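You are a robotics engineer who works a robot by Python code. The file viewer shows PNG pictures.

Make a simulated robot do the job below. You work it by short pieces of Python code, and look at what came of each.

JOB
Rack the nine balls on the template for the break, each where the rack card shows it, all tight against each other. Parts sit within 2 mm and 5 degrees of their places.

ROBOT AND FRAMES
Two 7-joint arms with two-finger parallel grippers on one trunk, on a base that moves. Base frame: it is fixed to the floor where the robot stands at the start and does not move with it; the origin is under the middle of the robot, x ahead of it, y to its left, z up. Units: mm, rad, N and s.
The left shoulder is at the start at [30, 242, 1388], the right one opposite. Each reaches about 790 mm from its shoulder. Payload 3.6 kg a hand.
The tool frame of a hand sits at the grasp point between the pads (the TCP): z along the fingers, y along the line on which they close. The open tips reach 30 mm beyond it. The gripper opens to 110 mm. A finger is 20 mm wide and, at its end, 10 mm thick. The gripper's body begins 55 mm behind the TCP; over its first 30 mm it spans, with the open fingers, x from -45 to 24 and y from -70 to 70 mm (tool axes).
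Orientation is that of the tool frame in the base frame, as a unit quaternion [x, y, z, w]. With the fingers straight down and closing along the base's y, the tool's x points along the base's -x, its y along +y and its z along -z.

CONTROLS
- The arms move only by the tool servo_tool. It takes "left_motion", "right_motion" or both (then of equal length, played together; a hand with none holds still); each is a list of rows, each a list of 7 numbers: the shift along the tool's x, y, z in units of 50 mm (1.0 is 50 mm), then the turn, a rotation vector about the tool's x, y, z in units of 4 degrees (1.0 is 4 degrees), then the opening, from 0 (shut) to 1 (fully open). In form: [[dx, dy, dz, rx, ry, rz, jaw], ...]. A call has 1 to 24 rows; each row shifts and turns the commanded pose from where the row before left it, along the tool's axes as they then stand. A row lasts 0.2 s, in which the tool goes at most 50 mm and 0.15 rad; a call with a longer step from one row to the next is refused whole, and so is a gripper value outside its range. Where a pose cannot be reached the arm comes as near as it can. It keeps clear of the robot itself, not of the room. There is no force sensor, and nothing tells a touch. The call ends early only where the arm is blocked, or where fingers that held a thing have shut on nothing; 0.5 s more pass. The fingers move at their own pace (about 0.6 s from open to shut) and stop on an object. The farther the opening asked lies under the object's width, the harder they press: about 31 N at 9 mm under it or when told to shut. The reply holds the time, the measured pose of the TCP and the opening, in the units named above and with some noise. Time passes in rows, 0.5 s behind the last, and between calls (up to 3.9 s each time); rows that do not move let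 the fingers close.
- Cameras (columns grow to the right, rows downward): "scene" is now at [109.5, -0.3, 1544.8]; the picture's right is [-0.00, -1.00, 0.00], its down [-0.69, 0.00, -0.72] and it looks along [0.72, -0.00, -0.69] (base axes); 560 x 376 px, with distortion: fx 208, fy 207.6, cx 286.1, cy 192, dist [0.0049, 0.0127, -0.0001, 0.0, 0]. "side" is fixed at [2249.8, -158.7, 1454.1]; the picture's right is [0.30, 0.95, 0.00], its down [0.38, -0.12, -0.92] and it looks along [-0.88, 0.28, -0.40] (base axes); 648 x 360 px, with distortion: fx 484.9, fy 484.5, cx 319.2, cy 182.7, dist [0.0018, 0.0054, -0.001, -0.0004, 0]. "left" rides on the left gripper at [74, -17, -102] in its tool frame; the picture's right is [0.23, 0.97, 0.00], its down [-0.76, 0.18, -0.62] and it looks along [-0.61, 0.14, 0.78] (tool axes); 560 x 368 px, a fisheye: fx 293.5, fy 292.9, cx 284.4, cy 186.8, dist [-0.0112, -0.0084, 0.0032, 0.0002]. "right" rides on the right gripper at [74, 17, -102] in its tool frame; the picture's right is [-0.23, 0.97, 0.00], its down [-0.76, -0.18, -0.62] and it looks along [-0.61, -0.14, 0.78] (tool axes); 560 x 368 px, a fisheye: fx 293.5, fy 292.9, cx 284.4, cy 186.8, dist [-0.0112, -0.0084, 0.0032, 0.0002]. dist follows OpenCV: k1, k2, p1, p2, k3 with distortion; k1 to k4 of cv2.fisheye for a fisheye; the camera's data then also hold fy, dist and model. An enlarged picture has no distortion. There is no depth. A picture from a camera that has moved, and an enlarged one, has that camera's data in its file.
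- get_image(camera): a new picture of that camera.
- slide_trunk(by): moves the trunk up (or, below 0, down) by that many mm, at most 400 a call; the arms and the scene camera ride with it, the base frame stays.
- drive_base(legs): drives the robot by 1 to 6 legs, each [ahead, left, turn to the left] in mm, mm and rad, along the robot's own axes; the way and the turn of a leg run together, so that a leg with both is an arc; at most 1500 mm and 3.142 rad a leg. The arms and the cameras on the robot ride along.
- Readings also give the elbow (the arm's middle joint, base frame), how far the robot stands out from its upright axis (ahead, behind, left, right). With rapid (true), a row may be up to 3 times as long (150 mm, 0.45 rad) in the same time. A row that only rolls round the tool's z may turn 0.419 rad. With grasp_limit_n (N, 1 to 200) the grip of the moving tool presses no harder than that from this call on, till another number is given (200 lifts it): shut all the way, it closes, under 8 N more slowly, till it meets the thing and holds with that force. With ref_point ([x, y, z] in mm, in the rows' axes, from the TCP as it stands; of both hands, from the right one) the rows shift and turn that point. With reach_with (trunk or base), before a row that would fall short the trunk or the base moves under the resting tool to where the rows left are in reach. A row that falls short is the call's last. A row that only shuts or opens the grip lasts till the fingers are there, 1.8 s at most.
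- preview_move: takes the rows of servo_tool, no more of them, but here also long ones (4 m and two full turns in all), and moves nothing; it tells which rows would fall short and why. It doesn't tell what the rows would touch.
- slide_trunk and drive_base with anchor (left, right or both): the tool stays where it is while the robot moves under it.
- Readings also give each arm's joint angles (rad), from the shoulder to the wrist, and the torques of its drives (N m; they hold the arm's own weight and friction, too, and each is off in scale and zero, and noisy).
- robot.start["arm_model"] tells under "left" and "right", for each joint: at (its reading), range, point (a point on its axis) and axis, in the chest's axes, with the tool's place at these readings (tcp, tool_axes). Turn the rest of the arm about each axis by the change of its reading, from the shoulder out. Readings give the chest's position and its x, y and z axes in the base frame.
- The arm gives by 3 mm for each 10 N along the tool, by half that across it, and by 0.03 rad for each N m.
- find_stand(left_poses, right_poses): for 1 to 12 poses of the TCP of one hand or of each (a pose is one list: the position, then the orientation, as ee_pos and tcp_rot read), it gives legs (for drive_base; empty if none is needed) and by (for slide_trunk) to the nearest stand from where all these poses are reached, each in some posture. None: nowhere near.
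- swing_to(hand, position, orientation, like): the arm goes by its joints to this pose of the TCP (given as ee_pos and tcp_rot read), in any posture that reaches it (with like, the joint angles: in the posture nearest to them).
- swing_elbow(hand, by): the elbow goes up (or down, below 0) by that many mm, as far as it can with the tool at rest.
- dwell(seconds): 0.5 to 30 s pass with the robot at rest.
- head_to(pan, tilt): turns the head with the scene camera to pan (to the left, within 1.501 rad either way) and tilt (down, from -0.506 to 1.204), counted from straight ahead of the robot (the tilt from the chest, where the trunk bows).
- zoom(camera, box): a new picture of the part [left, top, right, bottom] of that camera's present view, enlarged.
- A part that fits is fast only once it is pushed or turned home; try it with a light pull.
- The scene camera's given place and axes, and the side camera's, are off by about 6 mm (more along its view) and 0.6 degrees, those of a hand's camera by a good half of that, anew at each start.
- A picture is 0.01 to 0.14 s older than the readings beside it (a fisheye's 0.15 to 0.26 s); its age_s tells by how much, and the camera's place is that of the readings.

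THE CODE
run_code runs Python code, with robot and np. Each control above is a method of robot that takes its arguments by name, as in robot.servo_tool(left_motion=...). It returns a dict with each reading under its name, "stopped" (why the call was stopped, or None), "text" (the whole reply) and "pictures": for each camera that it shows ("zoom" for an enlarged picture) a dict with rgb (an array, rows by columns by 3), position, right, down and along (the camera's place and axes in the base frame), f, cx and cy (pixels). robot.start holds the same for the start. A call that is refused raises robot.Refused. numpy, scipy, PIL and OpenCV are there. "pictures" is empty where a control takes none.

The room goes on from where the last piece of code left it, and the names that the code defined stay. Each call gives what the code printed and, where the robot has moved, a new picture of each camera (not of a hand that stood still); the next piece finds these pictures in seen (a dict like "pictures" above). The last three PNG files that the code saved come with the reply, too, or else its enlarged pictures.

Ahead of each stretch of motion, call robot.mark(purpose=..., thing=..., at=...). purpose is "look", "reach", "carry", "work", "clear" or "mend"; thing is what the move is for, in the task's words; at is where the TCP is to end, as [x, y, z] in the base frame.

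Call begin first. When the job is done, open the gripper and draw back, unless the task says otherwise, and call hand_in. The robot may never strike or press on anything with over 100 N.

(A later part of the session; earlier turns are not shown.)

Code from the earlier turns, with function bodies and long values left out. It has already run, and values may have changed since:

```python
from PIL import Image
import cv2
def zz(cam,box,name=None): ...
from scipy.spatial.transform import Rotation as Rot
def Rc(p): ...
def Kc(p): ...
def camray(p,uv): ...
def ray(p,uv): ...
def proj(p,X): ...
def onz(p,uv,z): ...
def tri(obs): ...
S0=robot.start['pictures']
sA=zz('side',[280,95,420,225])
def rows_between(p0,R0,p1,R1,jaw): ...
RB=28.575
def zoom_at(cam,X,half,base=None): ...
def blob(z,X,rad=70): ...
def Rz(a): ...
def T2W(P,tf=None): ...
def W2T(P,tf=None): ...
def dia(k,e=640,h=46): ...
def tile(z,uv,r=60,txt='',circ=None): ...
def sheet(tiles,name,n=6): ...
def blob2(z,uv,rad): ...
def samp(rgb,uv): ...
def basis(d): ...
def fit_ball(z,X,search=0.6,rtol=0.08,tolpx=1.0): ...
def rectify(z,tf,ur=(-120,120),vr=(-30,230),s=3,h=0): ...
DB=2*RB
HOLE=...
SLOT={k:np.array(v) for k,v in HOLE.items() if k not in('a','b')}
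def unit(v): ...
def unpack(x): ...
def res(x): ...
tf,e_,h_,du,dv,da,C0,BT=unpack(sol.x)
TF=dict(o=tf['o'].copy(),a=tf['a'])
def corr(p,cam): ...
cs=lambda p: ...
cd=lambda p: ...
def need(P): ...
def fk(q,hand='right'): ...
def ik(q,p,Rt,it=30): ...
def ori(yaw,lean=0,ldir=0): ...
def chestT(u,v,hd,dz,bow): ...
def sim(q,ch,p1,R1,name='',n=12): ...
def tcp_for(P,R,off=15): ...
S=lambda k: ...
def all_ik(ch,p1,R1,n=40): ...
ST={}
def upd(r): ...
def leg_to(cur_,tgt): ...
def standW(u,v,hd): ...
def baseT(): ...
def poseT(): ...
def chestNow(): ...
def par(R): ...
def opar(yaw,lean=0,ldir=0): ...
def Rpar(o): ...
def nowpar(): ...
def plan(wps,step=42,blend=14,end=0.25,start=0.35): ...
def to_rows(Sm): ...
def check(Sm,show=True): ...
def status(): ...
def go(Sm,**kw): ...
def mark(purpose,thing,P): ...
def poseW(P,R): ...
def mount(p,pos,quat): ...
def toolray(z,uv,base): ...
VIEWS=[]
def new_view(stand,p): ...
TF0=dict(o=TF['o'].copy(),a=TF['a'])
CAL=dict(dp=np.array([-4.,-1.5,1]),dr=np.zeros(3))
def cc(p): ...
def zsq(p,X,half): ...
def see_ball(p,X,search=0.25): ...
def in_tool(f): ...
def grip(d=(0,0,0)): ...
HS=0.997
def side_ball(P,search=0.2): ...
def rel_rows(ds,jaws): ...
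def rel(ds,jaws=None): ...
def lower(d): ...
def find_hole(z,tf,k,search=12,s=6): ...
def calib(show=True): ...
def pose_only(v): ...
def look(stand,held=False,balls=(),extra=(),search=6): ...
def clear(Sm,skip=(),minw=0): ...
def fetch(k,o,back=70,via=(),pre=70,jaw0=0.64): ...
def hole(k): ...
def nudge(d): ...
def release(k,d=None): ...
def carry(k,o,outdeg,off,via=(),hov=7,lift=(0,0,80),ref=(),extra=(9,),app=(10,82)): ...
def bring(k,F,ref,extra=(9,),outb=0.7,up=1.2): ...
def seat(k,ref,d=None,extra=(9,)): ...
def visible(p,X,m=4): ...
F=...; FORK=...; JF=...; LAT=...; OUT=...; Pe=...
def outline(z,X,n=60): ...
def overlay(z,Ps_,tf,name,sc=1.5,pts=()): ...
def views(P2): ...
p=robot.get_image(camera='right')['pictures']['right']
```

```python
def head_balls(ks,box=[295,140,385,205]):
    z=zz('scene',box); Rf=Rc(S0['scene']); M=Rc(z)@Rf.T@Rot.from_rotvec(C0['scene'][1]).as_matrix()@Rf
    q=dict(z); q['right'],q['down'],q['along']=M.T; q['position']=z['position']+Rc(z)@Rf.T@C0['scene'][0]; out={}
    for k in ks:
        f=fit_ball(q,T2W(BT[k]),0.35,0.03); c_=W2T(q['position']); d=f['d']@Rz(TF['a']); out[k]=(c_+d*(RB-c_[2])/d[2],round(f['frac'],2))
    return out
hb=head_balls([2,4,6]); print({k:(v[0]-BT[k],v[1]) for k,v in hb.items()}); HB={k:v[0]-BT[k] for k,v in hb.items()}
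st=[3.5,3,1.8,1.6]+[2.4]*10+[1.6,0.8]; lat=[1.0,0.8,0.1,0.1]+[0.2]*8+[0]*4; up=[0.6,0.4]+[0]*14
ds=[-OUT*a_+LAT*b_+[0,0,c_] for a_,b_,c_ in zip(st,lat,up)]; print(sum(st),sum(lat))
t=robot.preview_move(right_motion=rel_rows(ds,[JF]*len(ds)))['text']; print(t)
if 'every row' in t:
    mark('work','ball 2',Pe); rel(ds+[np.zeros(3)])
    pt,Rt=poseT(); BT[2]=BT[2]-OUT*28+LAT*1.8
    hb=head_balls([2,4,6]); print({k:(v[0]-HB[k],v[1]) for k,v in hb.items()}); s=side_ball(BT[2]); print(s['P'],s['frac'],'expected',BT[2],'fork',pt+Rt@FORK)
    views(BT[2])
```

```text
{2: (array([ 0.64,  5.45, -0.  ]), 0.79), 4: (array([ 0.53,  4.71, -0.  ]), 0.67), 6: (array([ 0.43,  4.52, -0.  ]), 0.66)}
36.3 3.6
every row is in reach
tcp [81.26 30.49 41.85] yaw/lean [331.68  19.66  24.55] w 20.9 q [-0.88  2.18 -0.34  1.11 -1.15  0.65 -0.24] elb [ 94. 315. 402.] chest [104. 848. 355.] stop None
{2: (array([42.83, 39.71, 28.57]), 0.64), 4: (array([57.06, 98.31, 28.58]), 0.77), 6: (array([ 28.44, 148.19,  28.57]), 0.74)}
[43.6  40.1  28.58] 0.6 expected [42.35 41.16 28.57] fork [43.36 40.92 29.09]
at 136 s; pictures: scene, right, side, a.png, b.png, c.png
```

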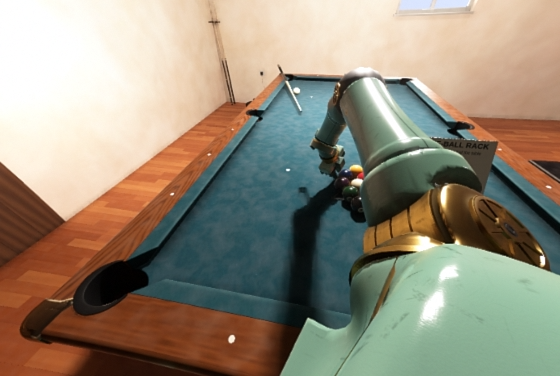

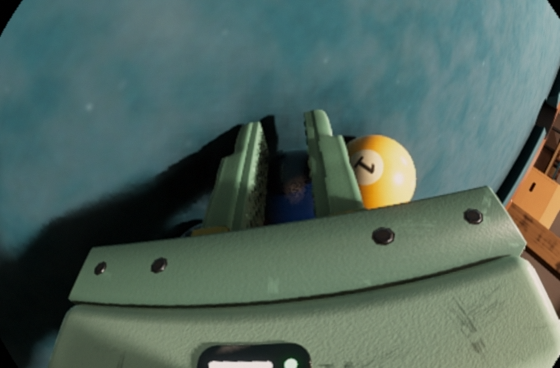

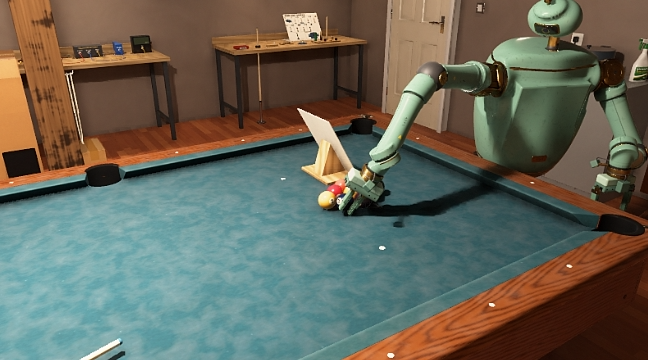

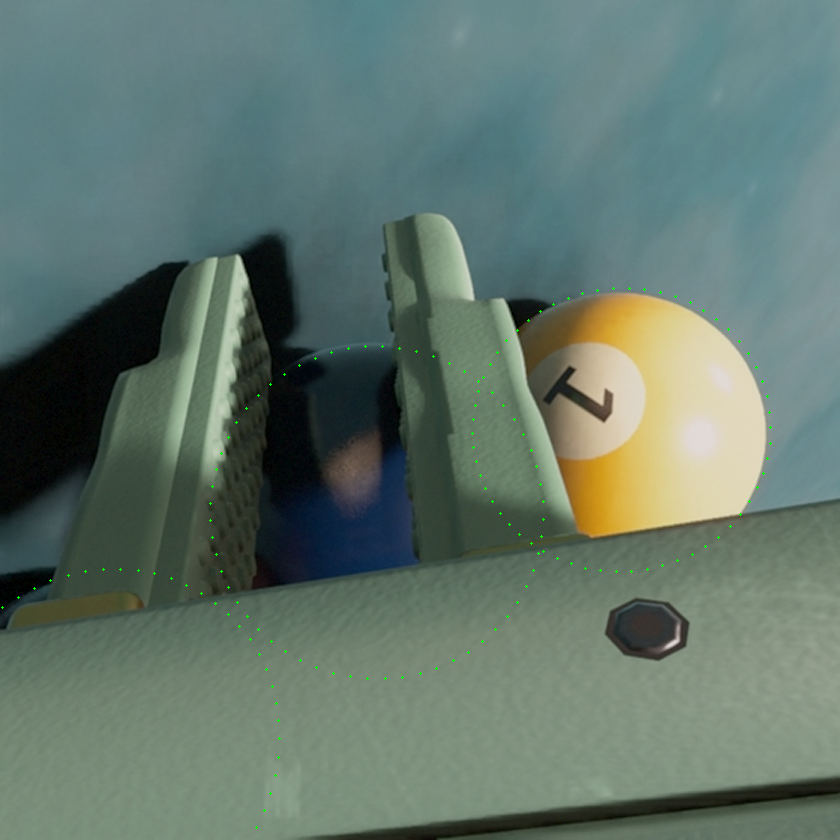

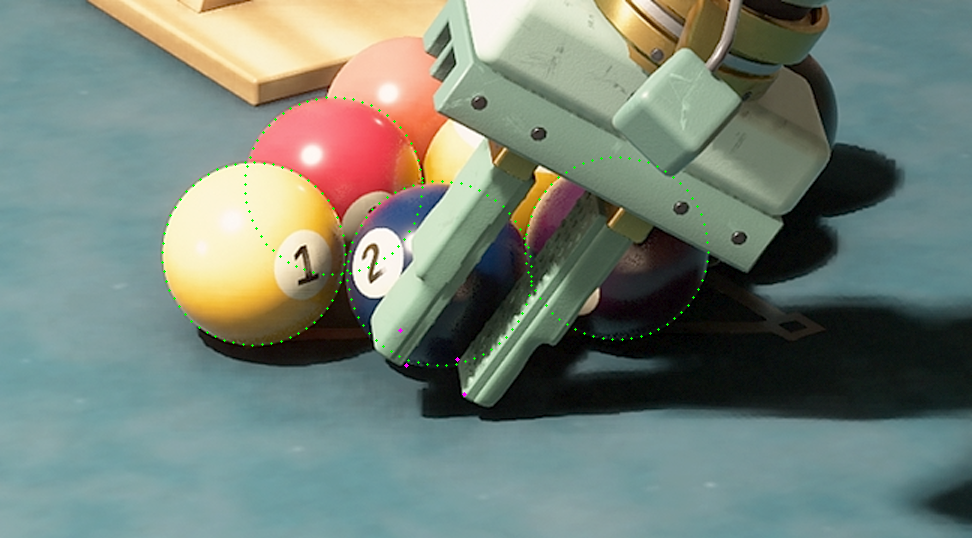

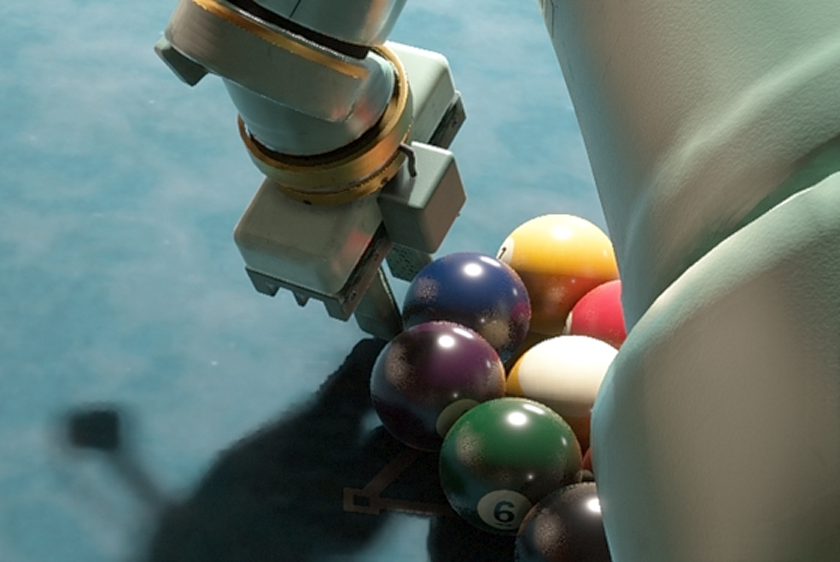

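```python
st=[1.4]+[2.0]*5+[1.6,1.3,1.0,0.8,0.5]; lat=[0.25,0.25,0.2]+[0]*8
ds=[-OUT*a_+LAT*b_ for a_,b_ in zip(st,lat)]; print(sum(st))
rel(ds+[np.zeros(3)]*2)
pt,Rt=poseT(); BT[2]=hole(2)
hb=head_balls([2,4,6]); print({k:(v[0]-HB[k],v[1]) for k,v in hb.items()})
for k in(2,1,3): s=side_ball(BT[k]); print(k,s['P']-hole(k),s['frac'])
print('fork',pt+Rt@FORK)
views(BT[2])
```

```text
16.6
tcp [68.16 38.48 40.95] yaw/lean [331.68  19.66  24.55] w 20.9 q [-0.82  2.18 -0.42  1.19 -1.17  0.59 -0.18] elb [ 90. 315. 415.] chest [104. 848. 355.] stop None
{2: (array([27.88, 49.33, 28.57]), 0.56), 4: (array([56.19, 97.55, 28.58]), 0.68), 6: (array([ 28.49, 148.11,  28.57]), 0.72)}
2 [-0.21 -0.6   0.  ] 0.5222222222222223
1 [-0.13 -0.2  -0.  ] 0.9555555555555556
3 [-1.94  0.21  0.  ] 0.5
fork [30.27 48.91 28.19]
at 138 s; pictures: scene, right, side, a.png, b.png, c.png
```

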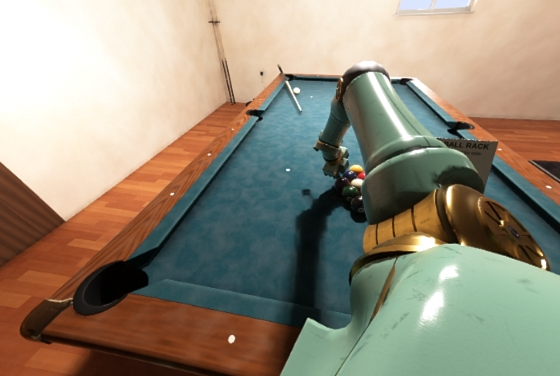

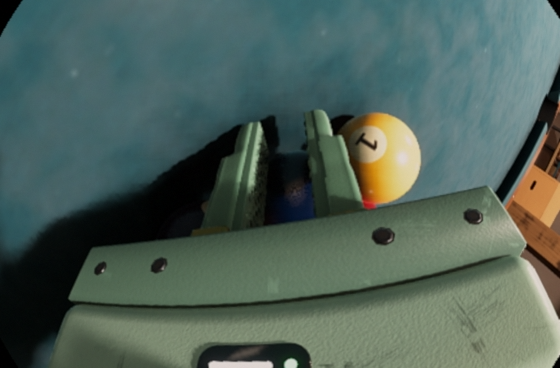

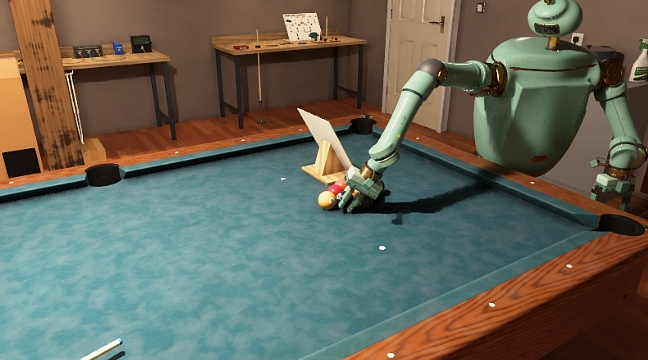

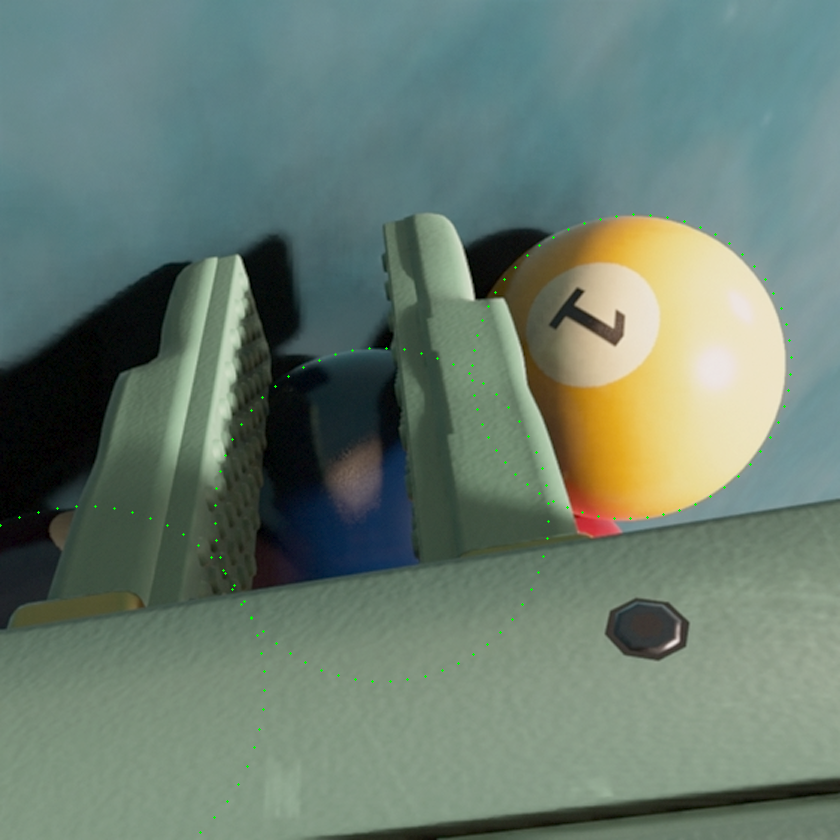

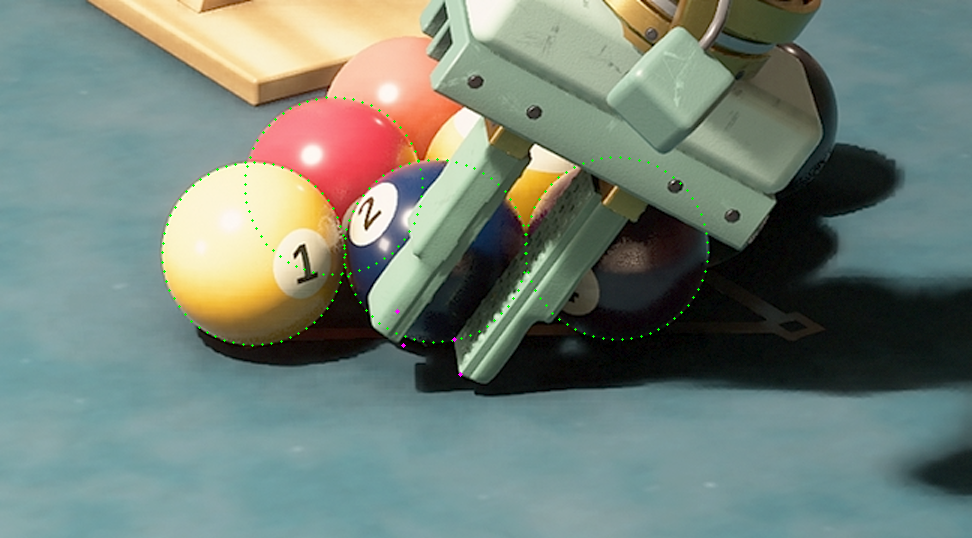

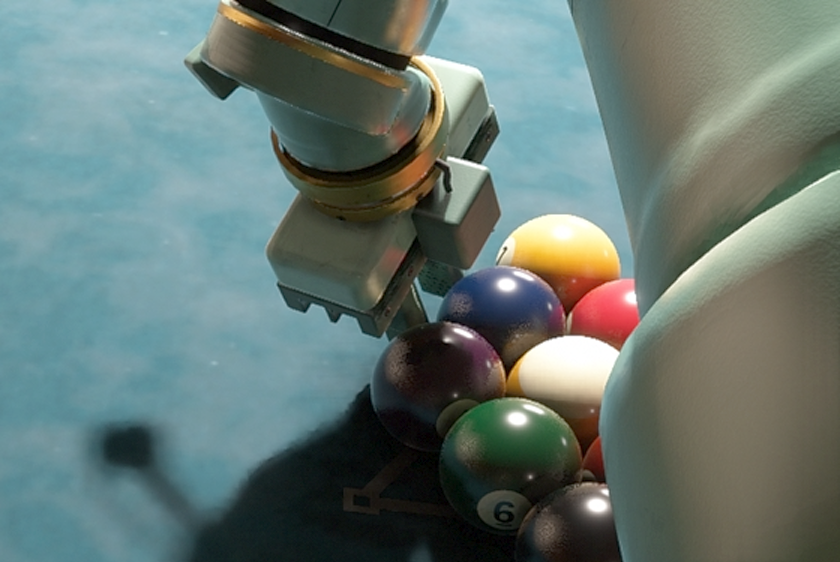

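```python
p0,o0=nowpar(); R0=Rpar(o0); Pf=np.array([25,192,225.])
Sm=plan([(p0+OUT*22-R0[:,2]*14,o0,JF),(p0+OUT*22-R0[:,2]*90,o0,JF),(Pf,opar(275,36,88),1.0)],step=36,blend=8,start=0.15)
Sm=np.vstack([Sm,Sm[-1:],Sm[-1:]])
ok=clear(Sm,[2]); clear(Sm[1:])
q=np.array(ST['right_joint angles']); ch=chestNow()
for s in Sm[3::3]: q=sim(q,ch,s[:3],Rpar(s[3:6]),n=4)
if check(Sm) and ok:
    mark('clear','the racked balls',Pf)
    if go(Sm): F=look(2,False,extra=list(range(1,10)))
```

```text
clearance {1: 18.6, 4: 8.5, 6: 28.9, 'cloth': 5.4}
clearance {1: 31.4, 2: 14.6, 4: 17.9, 6: 44.7, 'cloth': 14.8}
           [-0.66  2.31 -0.49  1.3  -1.16  0.68 -0.19] err 0.000 elb [106. 331. 457.] minz 424 wr [170. 131. 258.] ext 512
           [-0.4   2.5  -0.78  1.69 -1.15  0.39  0.33] err 0.000 elb [106. 371. 533.] minz 479 wr [136. 188. 311.] ext 442
           [-0.35  2.57 -1.04  2.02 -0.99 -0.08  0.82] err 0.301 elb [101. 385. 552.] minz 546 wr [ 53. 252. 299.] ext 368
           [-0.04  2.57 -1.17  2.24 -0.24 -0.18  0.25] err 0.360 elb [ 34. 410. 587.] minz 559 wr [ 23. 305. 317.] ext 314
           [ 0.08  2.57 -1.18  2.27  0.2  -0.19 -0.21] err 0.322 elb [  8. 420. 594.] minz 588 wr [ 23. 310. 327.] ext 308
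rows 15
every row is in reach
tcp [ 24.04 193.27 225.75] yaw/lean [275.06   1.4   36.08] w 110.0 q [ 0.56  2.56 -1.16  2.25 -2.15  0.6   1.49] elb [-99. 464. 586.] chest [104. 848. 355.] stop None
pose max res 0.0 shift [0. 0. 0.] [0. 0. 0.]
holes []
1 table [-1.19  0.56 28.86] on cloth [-1.21  0.38] tool [ 37.56  22.47 271.99] 0.52
2 table [27.34 48.94 27.04] on cloth [27.29 49.64] tool [  0.2   -9.15 244.38] 0.69
3 table [-29.67  49.94  28.98] on cloth [-29.73  49.76] tool [ -4.88  47.67 243.47] 0.81
4 table [56.2  98.97 27.73] on cloth [56.09 99.22] tool [-37.   -41.   213.76] 0.82
5 table [-58.07  99.44  29.13] on cloth [-58.2   99.27] tool [-47.38  72.8  214.85] 0.82
6 table [ 27.76 148.82  29.33] on cloth [ 27.79 148.7 ] tool [-78.95 -15.76 183.77] 0.86
7 table [-29.44 149.02  29.57] on cloth [-29.58 148.87] tool [-84.38  41.17 184.71] 0.86
8 table [ -0.69 198.3   29.59] on cloth [ -0.74 198.31] tool [-121.38    9.41  155.07] 0.78
9 table [-0.93 99.37 28.95] on cloth [-0.96 99.25] tool [-42.02  15.92 213.79] 0.82
at 141 s; pictures: scene, right, side, a.png
```

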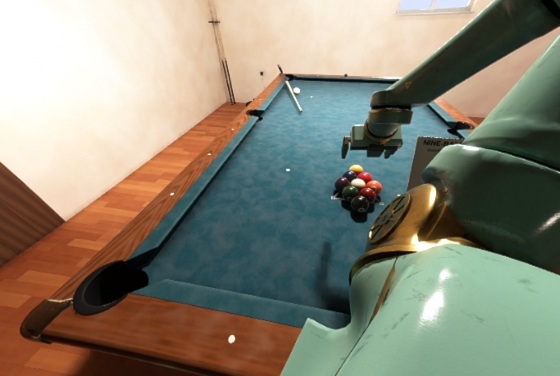

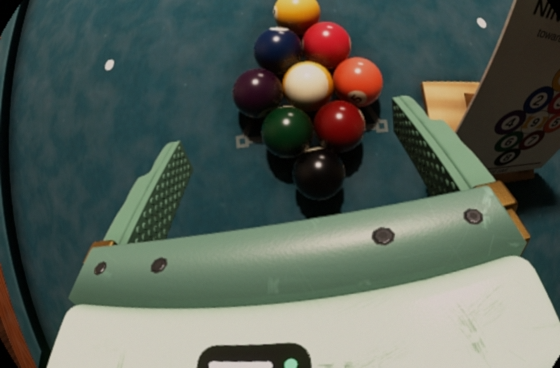

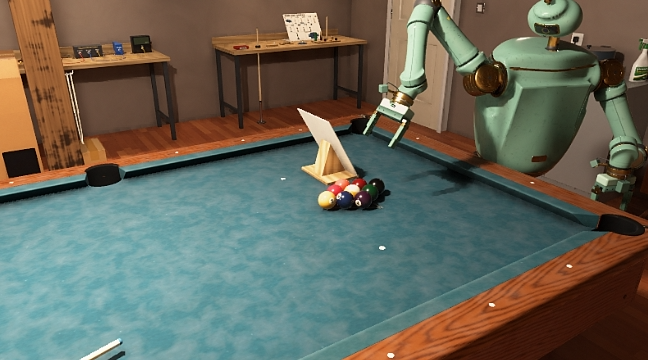

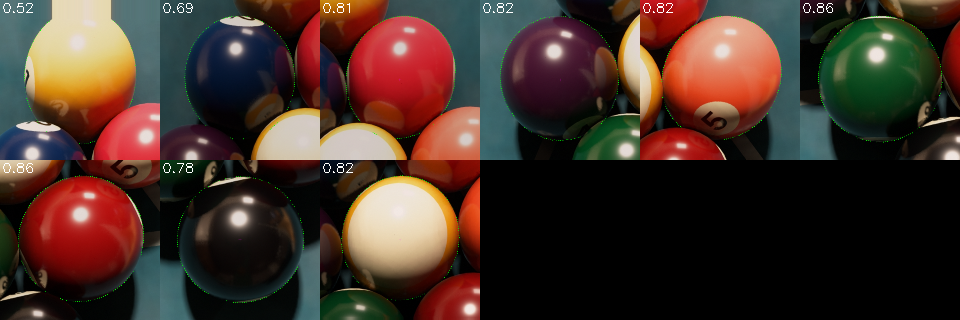

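```python
upd(robot.dwell(seconds=2))
F=look(2,False,extra=list(range(1,10))); v=VIEWS[-1]; p=robot.get_image(camera='right')['pictures']['right']; Ri=Rot.from_rotvec(CAL['dr']).inv()
for k in('a','b'):
    P=np.r_[np.array(HOLE[k])*HS,0.2]; z=cc(zsq(p,T2W(P),30)); Xh,q=find_hole(z,TF,k,6); print(k,q)
    v['obs'].append(('hole',k,P,Ri.apply(unit(Xh-z['position'])@v['Rw'])))
pose_only(v); pt,Rt,cp,RR=v['pose']; PP={}
for k in range(1,10):
    d=RR@F[k]['raw']; PP[k]=(cp+d*(RB-cp[2])/d[2])[:2]; print(k,'off its place',PP[k]-hole(k)[:2])
print('gaps',{(i,j):round(float(np.linalg.norm(PP[i]-PP[j])-DB),2) for i in PP for j in PP if i<j and np.linalg.norm(SLOT[i]-SLOT[j])<60})
for k in(1,2,4): print('side',k,side_ball(hole(k))['P']-hole(k))
z=zz('right',[200,0,420,215]); Image.fromarray(np.clip((z['rgb']/255.)**0.7*255,0,255).astype(np.uint8)).save('a.png')
z=zz('side',[280,95,420,225]); Image.fromarray(np.vstack([sA['rgb'],z['rgb']])).save('b.png')
```

```text
pose max res 0.0 shift [0. 0. 0.] [0. 0. 0.]
holes []
1 table [-1.08  0.23 28.88] on cloth [-1.09  0.04] tool [ 37.42  22.28 272.4 ] 0.54
2 table [27.44 48.83 27.3 ] on cloth [27.4  49.41] tool [  0.06  -9.36 244.45] 0.72
3 table [-29.56  49.92  29.37] on cloth [-29.68  49.56] tool [ -5.08  47.45 243.41] 0.80
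4 table [56.28 98.86 27.94] on cloth [56.2  99.05] tool [-37.11 -41.24 213.86] 0.82
5 table [-58.    99.23  29.11] on cloth [-58.12  99.07] tool [-47.71  72.54 215.25] 0.81
6 table [ 27.8  148.68  29.4 ] on cloth [ 27.83 148.56] tool [-79.15 -16.02 184.  ] 0.84
7 table [-29.4  148.83  29.51] on cloth [-29.54 148.69] tool [-84.71  40.9  185.1 ] 0.87
8 table [ -0.68 198.13  29.56] on cloth [ -0.74 198.14] tool [-121.65    9.14  155.41] 0.79
9 table [-0.86 99.2  29.02] on cloth [-0.89 99.06] tool [-42.25  15.68 214.06] 0.81
a 0.9786365032196045
b 0.977990448474884
pose max res 0.4 shift [ 0.69 -0.5  -0.46] [ 0.04  0.02 -0.02]
1 off its place [-0.15 -0.26]
2 off its place [-0.22 -0.28]
3 off its place [-0.25 -0.17]
4 off its place [ 0.01 -0.03]
5 off its place [-0.19 -0.09]
6 off its place [0.13 0.05]
7 off its place [-0.17  0.14]
8 off its place [0.06 0.19]
9 off its place [-0.02 -0.05]
gaps {(1, 2): -0.22, (1, 3): -0.04, (2, 3): -0.15, (2, 4): 0.16, (2, 9): -0.08, (3, 5): -0.13, (3, 9): 0.04, (4, 6): -0.16, (4, 9): -0.14, (5, 7): 0.03, (5, 9): -0.0, (6, 7): 0.13, (6, 8): -0.01, (6, 9): -0.01, (7, 8): -0.01, (7, 9): 0.07}
side 1 [-0.13 -0.22  0.  ]
side 2 [ 0.34 -0.57  0.  ]
side 4 [0.15 0.02 0.  ]
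at 143 s; pictures: scene, side, a.png, b.png
```

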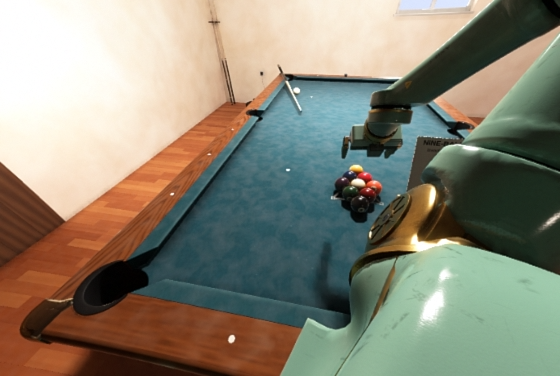

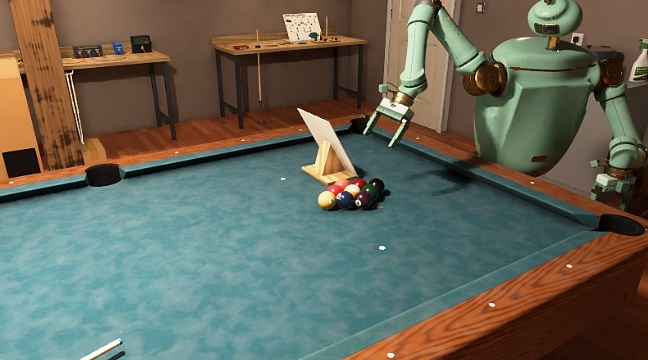

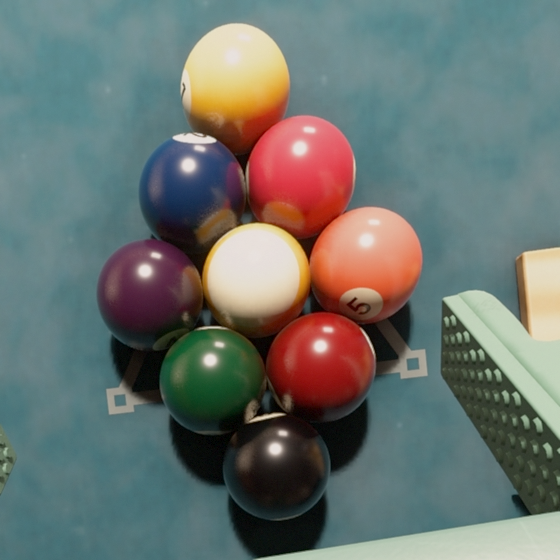

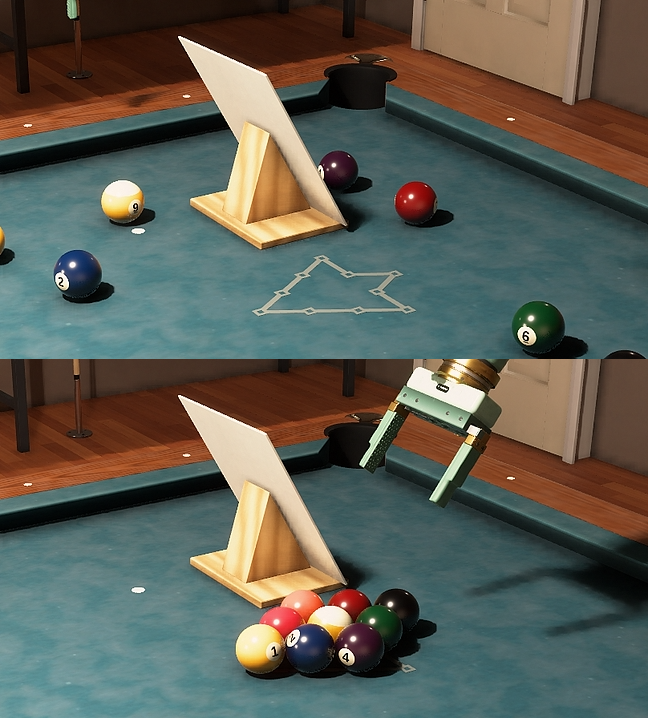

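Request:
hand_in()

```text
Handed in.
```

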